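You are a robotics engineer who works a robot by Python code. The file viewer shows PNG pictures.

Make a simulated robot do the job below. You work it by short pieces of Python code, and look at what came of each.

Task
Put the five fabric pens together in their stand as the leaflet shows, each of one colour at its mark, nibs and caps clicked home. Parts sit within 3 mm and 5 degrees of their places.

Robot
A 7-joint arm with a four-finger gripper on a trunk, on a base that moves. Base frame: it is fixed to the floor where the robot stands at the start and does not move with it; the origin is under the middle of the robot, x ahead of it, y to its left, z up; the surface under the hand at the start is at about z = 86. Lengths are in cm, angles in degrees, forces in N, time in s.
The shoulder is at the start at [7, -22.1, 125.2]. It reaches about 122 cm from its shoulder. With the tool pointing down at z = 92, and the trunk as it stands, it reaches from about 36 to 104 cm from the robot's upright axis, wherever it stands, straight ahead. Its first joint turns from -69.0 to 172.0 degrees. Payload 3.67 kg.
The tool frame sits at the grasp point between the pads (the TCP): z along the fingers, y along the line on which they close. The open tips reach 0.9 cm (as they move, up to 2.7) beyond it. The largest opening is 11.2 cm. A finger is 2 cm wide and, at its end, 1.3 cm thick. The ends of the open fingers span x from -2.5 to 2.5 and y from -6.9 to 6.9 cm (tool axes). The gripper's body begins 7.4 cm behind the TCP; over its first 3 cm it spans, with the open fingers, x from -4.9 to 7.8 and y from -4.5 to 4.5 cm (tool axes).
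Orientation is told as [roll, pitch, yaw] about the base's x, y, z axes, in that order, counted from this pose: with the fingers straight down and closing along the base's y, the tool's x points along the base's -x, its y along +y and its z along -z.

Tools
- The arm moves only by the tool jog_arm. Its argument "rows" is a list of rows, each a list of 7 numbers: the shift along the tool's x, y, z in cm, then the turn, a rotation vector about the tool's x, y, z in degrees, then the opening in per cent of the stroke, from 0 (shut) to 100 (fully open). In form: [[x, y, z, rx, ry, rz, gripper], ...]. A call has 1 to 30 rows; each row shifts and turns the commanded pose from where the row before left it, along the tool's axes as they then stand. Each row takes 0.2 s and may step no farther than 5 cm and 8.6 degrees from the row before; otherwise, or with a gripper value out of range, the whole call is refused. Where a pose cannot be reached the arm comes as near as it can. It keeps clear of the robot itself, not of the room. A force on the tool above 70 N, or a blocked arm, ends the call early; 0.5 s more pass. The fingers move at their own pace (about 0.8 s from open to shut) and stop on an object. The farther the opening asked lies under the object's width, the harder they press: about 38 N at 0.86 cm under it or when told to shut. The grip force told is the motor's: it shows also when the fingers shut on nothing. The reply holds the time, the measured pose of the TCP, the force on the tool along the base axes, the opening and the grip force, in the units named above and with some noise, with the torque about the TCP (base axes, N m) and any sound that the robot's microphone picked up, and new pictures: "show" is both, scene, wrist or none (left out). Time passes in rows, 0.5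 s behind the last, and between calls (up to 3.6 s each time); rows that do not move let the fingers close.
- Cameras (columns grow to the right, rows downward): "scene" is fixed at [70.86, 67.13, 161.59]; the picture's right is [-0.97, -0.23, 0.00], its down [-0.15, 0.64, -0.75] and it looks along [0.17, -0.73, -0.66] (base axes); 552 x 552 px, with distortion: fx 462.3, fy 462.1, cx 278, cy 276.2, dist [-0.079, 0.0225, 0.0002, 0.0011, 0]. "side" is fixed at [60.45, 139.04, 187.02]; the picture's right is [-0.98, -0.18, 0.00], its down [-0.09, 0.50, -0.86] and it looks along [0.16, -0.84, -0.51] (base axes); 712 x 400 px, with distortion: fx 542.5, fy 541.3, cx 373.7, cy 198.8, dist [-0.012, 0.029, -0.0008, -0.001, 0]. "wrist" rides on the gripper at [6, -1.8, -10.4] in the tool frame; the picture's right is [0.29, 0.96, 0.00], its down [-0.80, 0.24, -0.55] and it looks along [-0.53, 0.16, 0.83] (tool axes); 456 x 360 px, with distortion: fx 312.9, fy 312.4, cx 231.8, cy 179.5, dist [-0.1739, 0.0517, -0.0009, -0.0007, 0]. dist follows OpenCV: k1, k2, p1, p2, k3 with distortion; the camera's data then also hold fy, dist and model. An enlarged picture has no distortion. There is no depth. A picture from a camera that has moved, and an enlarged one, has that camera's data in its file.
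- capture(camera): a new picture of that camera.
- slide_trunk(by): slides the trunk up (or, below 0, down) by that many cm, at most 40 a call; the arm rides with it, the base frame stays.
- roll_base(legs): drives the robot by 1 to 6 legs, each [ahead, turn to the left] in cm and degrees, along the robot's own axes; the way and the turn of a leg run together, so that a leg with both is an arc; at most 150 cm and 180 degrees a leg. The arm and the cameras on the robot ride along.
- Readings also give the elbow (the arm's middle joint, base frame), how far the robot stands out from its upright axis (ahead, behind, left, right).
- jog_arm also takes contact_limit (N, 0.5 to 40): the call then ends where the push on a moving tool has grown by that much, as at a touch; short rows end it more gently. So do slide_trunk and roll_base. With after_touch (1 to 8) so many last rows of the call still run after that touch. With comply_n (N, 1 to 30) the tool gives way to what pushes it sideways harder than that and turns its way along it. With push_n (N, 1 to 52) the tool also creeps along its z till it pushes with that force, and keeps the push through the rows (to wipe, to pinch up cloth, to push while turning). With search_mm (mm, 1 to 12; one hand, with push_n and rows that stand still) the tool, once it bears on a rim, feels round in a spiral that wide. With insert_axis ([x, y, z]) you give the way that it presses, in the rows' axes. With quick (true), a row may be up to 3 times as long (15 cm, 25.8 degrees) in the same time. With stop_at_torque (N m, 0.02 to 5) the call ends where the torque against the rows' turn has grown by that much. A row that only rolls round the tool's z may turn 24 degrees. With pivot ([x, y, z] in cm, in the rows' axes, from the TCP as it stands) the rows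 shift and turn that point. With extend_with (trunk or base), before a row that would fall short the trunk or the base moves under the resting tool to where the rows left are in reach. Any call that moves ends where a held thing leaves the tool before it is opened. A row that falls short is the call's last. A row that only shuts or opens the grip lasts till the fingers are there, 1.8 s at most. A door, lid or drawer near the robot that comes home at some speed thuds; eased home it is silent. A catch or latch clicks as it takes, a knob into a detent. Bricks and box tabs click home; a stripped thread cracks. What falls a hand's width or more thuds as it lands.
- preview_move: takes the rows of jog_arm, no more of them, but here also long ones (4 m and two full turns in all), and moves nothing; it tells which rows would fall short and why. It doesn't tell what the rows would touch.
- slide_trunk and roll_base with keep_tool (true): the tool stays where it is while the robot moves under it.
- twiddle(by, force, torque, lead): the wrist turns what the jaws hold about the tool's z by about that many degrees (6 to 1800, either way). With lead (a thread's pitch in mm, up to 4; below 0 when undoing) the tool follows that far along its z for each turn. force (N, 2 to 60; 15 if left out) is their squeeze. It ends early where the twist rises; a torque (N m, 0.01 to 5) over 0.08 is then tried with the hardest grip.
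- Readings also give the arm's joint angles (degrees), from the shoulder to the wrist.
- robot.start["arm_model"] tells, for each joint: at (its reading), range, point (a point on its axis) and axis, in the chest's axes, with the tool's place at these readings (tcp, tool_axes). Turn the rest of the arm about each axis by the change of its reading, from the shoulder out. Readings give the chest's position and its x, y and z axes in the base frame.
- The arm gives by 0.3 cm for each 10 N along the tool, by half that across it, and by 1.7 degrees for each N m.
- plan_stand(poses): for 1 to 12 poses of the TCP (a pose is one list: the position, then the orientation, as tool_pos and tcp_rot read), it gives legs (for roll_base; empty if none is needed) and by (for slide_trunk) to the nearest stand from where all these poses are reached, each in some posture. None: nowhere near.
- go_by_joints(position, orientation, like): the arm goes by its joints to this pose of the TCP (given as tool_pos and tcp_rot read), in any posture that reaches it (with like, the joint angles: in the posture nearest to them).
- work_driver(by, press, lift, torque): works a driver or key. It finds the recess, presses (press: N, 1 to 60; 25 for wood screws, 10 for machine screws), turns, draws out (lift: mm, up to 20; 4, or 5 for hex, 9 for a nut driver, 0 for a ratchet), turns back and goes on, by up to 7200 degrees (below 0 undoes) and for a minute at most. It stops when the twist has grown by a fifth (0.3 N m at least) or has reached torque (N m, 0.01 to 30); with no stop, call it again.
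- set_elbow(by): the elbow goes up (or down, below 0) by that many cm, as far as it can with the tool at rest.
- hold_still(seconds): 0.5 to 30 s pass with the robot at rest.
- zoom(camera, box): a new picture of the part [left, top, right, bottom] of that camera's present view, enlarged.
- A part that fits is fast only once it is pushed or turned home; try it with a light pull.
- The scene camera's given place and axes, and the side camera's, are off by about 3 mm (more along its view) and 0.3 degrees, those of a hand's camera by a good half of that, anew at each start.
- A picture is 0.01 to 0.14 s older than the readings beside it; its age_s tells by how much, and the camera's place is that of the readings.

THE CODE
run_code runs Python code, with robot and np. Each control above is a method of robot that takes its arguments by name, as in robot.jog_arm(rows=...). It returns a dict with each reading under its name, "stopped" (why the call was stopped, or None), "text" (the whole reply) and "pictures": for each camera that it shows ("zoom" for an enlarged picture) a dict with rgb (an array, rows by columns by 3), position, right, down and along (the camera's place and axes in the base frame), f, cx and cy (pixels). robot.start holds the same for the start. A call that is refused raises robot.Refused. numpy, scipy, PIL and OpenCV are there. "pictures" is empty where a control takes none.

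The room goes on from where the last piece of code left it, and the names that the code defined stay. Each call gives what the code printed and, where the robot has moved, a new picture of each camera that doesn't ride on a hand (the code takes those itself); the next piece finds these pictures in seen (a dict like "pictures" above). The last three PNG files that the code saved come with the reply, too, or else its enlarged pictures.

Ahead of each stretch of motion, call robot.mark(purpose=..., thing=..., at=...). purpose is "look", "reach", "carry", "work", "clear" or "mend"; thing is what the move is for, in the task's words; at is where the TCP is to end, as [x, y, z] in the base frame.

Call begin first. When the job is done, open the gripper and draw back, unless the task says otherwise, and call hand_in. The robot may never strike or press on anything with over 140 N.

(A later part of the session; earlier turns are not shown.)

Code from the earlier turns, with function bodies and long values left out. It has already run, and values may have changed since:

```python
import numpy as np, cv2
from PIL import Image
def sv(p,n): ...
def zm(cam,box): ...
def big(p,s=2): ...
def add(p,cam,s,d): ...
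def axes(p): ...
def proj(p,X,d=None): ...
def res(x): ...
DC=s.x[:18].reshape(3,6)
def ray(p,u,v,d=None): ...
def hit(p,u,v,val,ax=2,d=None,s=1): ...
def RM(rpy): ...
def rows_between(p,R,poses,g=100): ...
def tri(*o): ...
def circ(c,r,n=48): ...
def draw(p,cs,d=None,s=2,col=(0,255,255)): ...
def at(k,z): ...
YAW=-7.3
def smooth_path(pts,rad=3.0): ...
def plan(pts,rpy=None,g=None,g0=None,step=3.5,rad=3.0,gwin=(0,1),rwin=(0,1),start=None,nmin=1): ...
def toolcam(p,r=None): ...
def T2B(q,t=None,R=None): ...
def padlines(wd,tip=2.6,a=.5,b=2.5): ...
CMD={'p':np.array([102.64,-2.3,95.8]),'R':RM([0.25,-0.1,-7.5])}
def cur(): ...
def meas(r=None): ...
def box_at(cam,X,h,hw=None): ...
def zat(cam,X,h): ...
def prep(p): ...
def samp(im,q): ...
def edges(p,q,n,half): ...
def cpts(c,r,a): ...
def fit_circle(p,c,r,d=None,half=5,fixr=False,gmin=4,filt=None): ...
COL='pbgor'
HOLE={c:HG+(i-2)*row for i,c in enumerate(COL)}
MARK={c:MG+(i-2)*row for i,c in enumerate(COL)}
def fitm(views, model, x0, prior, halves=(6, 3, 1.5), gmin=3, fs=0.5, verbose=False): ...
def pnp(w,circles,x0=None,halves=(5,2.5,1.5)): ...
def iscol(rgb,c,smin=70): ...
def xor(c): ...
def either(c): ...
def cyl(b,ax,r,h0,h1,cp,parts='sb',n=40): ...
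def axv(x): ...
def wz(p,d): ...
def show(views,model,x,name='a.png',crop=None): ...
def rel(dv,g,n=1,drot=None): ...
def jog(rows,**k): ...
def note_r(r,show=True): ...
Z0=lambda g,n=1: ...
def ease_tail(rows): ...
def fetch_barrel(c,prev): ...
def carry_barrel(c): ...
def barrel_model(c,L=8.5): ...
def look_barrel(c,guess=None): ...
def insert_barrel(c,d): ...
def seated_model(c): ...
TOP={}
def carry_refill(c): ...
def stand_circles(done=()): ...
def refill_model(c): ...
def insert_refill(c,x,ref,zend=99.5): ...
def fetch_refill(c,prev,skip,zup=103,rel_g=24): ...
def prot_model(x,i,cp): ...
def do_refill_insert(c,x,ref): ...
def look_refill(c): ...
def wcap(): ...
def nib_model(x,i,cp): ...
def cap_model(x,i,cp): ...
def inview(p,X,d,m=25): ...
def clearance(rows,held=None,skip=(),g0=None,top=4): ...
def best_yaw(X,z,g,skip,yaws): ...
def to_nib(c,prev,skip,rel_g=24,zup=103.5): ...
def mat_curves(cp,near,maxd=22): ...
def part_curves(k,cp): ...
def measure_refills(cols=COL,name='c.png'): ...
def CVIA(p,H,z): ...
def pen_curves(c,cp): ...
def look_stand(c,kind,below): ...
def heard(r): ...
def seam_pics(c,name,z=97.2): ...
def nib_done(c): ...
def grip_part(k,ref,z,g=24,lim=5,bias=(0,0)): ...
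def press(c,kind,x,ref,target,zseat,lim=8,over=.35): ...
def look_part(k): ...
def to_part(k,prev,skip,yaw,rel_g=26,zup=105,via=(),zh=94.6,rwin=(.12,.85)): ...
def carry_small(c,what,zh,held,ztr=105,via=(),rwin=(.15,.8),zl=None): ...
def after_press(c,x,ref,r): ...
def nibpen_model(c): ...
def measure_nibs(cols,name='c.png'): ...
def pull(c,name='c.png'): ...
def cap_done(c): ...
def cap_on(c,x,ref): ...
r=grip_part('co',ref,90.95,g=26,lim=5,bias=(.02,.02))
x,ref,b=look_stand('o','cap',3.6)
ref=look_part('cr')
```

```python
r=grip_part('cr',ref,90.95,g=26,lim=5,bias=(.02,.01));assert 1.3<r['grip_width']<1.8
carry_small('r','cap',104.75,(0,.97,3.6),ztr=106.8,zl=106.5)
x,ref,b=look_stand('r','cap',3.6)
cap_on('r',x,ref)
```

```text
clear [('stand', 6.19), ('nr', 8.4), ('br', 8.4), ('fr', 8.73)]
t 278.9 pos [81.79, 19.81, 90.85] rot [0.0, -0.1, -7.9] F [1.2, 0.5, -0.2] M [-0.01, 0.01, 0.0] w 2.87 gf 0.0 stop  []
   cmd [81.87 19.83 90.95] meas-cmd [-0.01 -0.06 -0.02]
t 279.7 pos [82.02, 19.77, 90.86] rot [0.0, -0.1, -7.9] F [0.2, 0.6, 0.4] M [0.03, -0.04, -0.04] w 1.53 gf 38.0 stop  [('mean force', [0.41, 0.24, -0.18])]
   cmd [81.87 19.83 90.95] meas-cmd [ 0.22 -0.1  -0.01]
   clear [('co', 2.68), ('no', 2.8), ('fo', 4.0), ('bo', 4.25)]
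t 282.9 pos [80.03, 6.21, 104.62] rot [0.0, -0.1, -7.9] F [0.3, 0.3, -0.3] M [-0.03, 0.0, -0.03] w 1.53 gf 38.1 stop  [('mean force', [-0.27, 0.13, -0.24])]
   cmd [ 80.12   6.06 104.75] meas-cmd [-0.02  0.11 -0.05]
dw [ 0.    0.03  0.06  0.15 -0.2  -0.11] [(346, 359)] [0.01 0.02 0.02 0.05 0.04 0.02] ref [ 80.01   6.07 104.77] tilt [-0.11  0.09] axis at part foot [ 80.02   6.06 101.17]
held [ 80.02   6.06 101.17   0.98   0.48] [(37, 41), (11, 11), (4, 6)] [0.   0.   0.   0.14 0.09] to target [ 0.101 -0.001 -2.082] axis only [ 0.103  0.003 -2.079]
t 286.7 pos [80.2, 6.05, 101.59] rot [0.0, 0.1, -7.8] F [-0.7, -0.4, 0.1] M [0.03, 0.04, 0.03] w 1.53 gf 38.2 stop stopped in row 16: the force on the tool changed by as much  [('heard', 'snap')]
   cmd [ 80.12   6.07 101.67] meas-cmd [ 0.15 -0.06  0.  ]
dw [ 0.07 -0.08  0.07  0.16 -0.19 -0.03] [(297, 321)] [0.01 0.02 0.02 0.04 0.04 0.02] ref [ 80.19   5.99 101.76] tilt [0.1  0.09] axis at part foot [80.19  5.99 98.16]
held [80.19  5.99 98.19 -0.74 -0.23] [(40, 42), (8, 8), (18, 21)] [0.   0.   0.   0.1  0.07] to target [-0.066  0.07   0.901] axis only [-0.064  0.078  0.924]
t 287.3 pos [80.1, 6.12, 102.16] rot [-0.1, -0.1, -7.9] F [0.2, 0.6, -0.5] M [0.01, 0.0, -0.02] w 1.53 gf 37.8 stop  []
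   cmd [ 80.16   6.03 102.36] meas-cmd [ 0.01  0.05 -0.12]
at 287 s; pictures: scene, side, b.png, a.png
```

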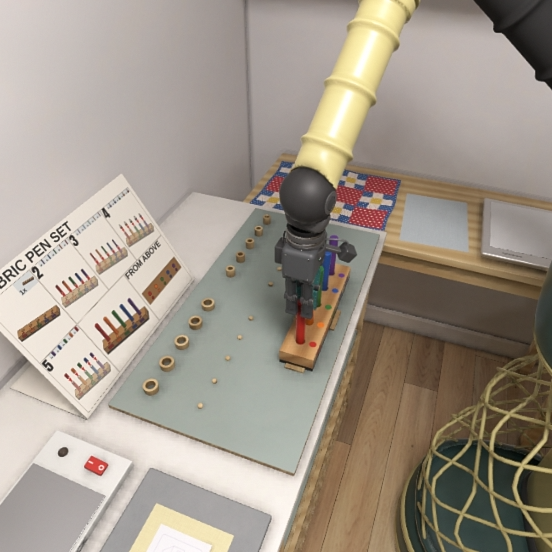

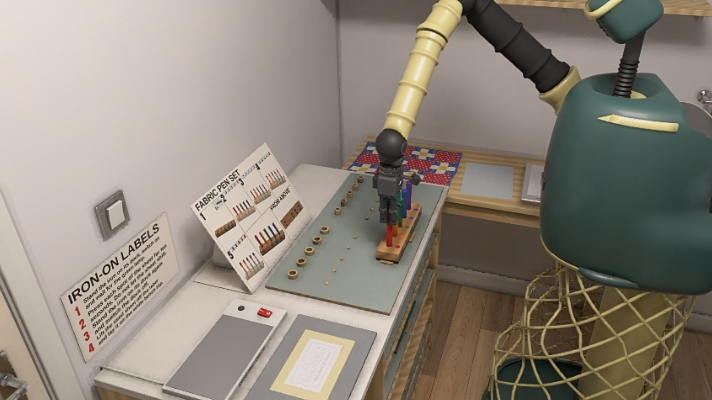

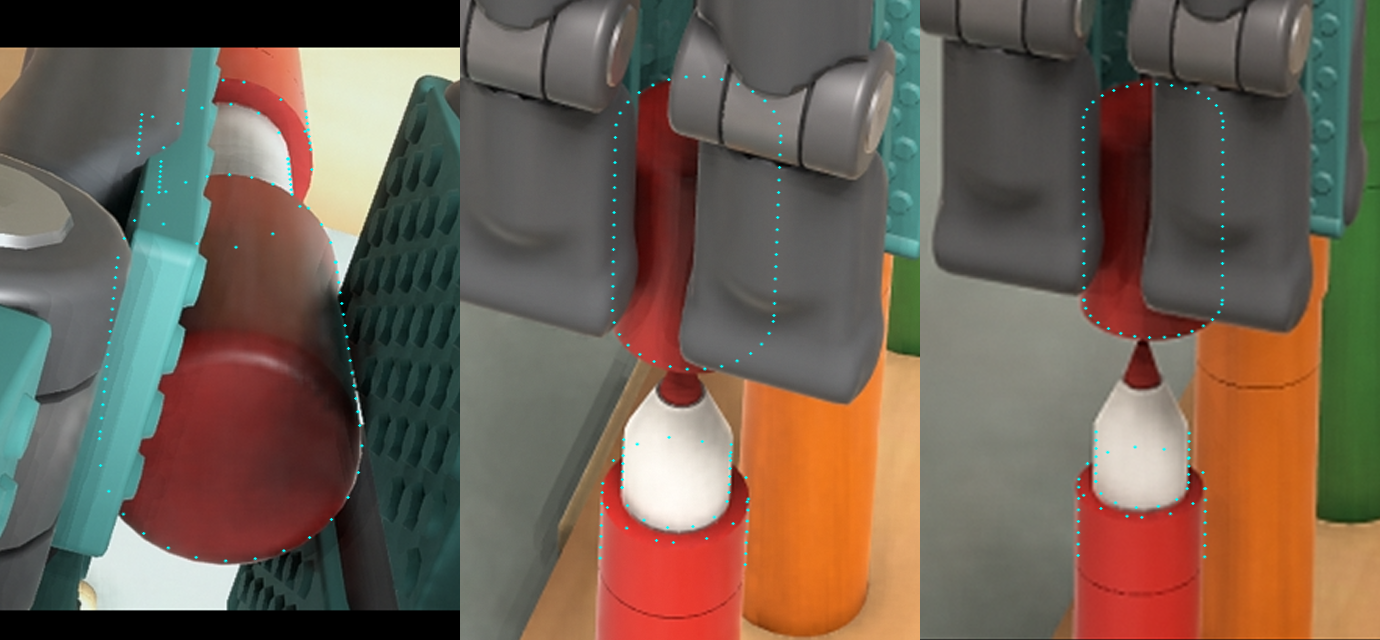

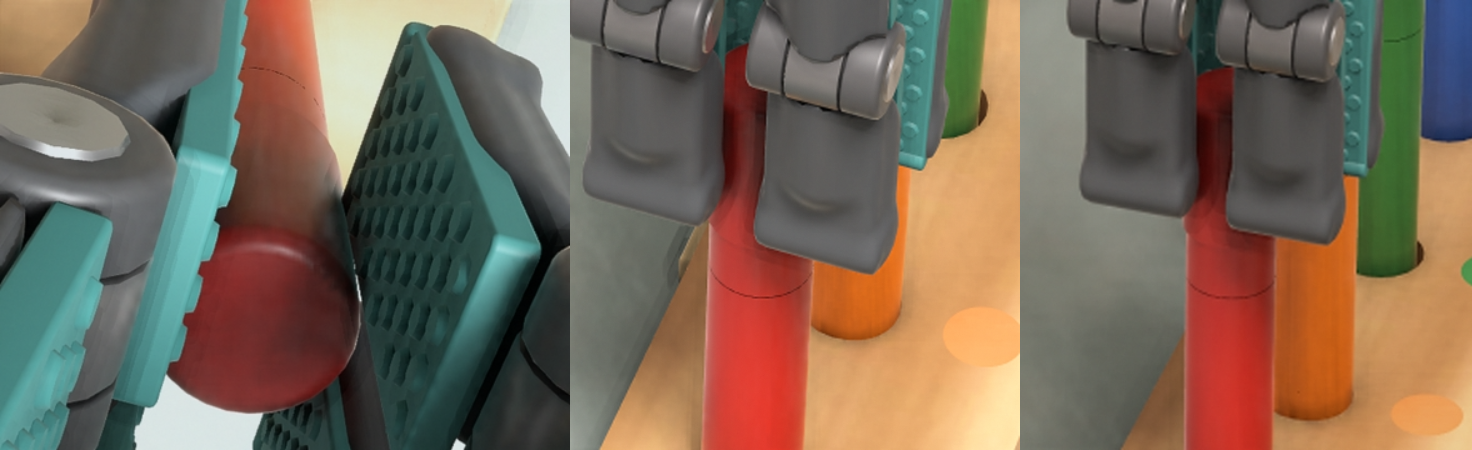

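```python
cap_done('r');p,_=cur()
robot.mark(purpose='clear',thing='red cap',at=[76.,-8.,122.])
jog(Z0(27))
rows=ease_tail(plan([[p[0],p[1],114],[76,-8,122]],g=100,g0=27,rad=5,gwin=(.25,.9)))+Z0(100)
assert clearance(rows,skip=('fr','br','nr','cr'))>.5
r=jog(rows)
G1=zat('scene',[78.6,-5.1,96],58);G2=zat('side',[78.6,-5.1,96],38);w=wcap();v=[(G1,DC[0]),(G2,DC[1])]
cs=[]
for c in COL:
    def m(x,i,cp):
        ax=axv(x);ax/=np.linalg.norm(ax);t=x[:3]
        return [(q,None) for q in cyl(t,ax,.895,-5.5,0,cp,'s',30)+cyl(t,ax,.895,0,1,cp,'b',20)+cyl(t,ax,.96,1.22,4.15,cp,'s',20)+cyl(t,ax,.93,1.22,4.23,cp,'k',24)]
    x,cnt,sd=fitm(v,m,[*TOP[c][:2],96.885,0,0],[.12,.12,.15,1,1],halves=(5,3,1.5))
    print(c,'offset from hole',(x[:2]-HOLE[c][:2]).round(2),'seam z',x[2].round(2),'lean',x[3:].round(1),cnt)
for c in 'pgr':
    f=fit_circle(G1,MARK[c],.742,DC[0]);print('mark',c,f and (f[0]-MARK[c]).round(2))
Image.fromarray(big(G1)).save('a.png');Image.fromarray(big(w,2)).save('b.png')
```

```text
t 288.0 pos [80.08, 6.19, 101.62] rot [-0.1, 0.0, -7.9] F [0.3, -0.5, -0.3] M [0.0, -0.01, 0.01] w 1.53 gf 37.7 stop  []
   cmd [ 80.16   6.03 101.76] meas-cmd [-0.01  0.12 -0.06]
t 288.6 pos [80.1, 6.19, 101.62] rot [-0.1, -0.1, -7.9] F [-1.1, -0.7, -0.3] M [-0.06, -0.01, 0.0] w 3.08 gf 0.1 stop  [('mean force', [-0.19, 0.11, -0.02])]
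   cmd [ 80.16   6.03 101.76] meas-cmd [ 0.01  0.12 -0.06]
   clear [('co', 1.83), ('no', 1.95), ('fo', 2.16), ('bo', 2.47)]
t 291.5 pos [75.87, -7.89, 121.87] rot [0.1, -0.3, -7.7] F [-0.3, 0.2, -0.3] M [0.0, -0.03, -0.03] w 11.19 gf 0.1 stop  []
   cmd [ 76.  -8. 122.] meas-cmd [-0.06  0.07 -0.05]
p offset from hole [0.05 0.07] seam z 97.0 lean [-0.2  0.5] [(93, 93), (89, 89)]
b offset from hole [0.05 0.05] seam z 96.98 lean [-0.3  0.6] [(85, 88), (76, 78)]
g offset from hole [0.06 0.08] seam z 96.95 lean [-0.2  0.5] [(76, 78), (74, 78)]
o offset from hole [-0.08  0.09] seam z 96.94 lean [-0.3  0.7] [(79, 83), (76, 77)]
r offset from hole [0.07 0.04] seam z 96.91 lean [-0.1  0.8] [(67, 71), (87, 90)]
mark p [-0.01 -0.    0.  ]
mark g [-0.01  0.    0.  ]
mark r [ 0.   -0.01  0.  ]
at 292 s; pictures: scene, side, a.png, b.png
```

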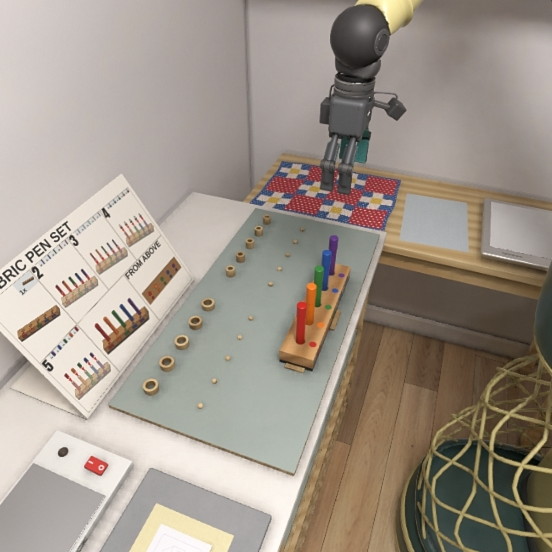

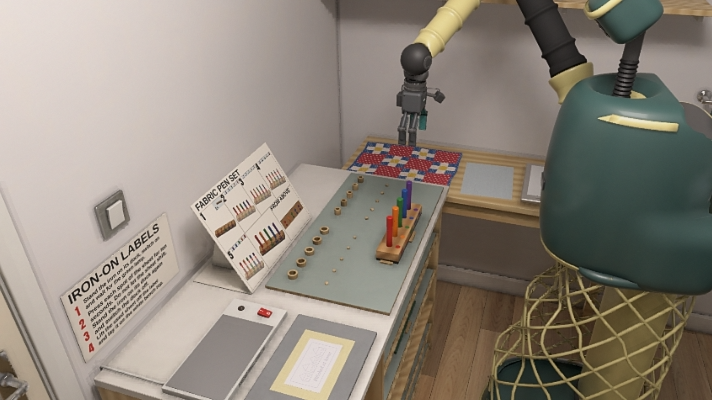

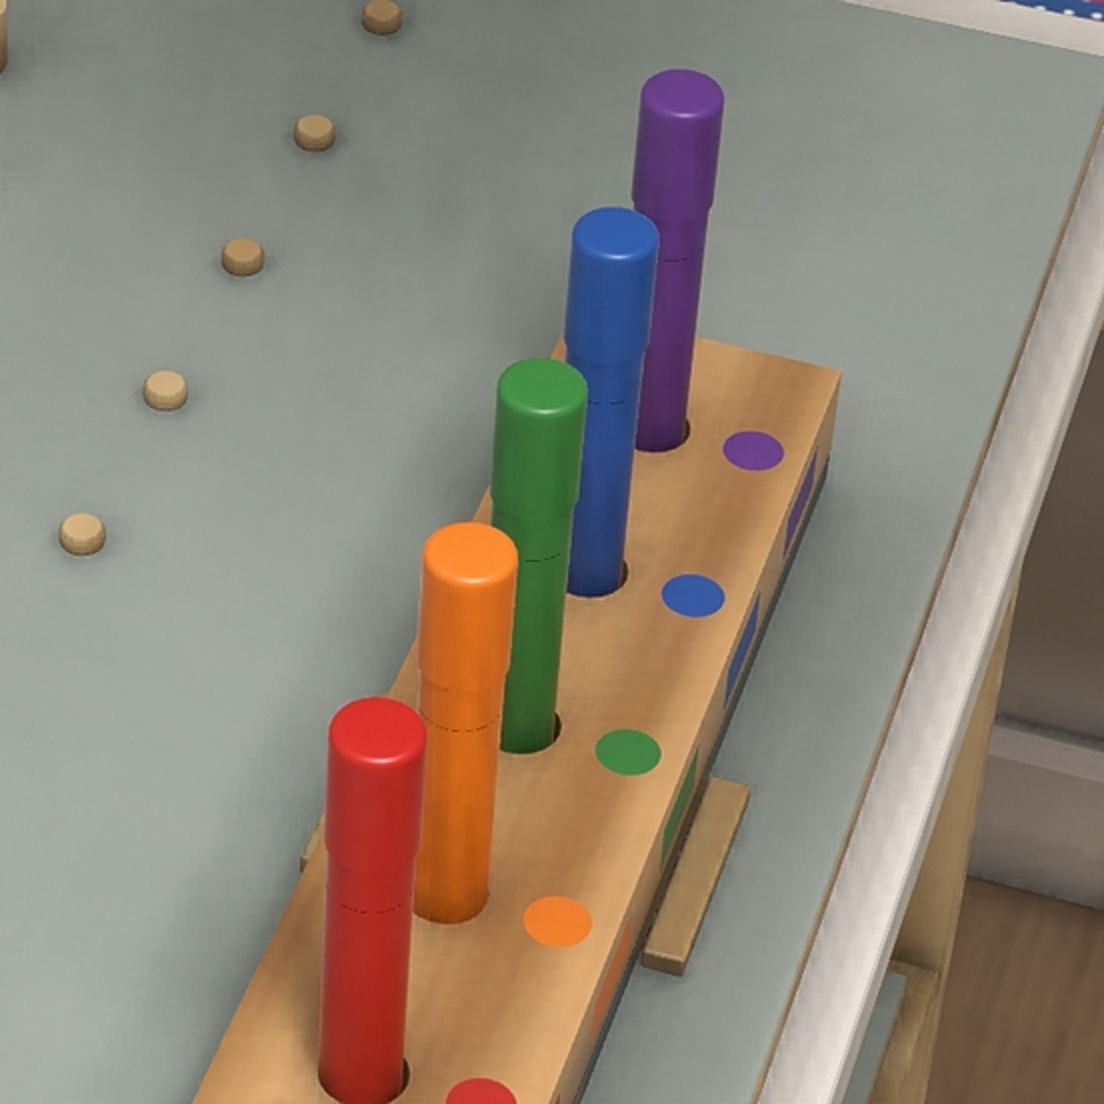

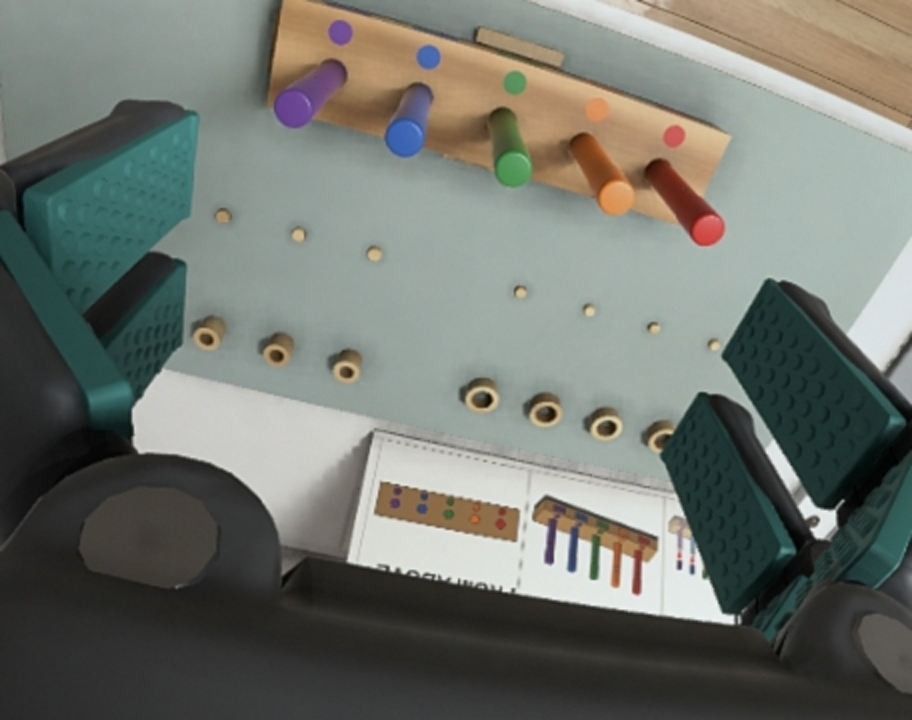

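Request:
hand_in()

```text
Handed in.
```

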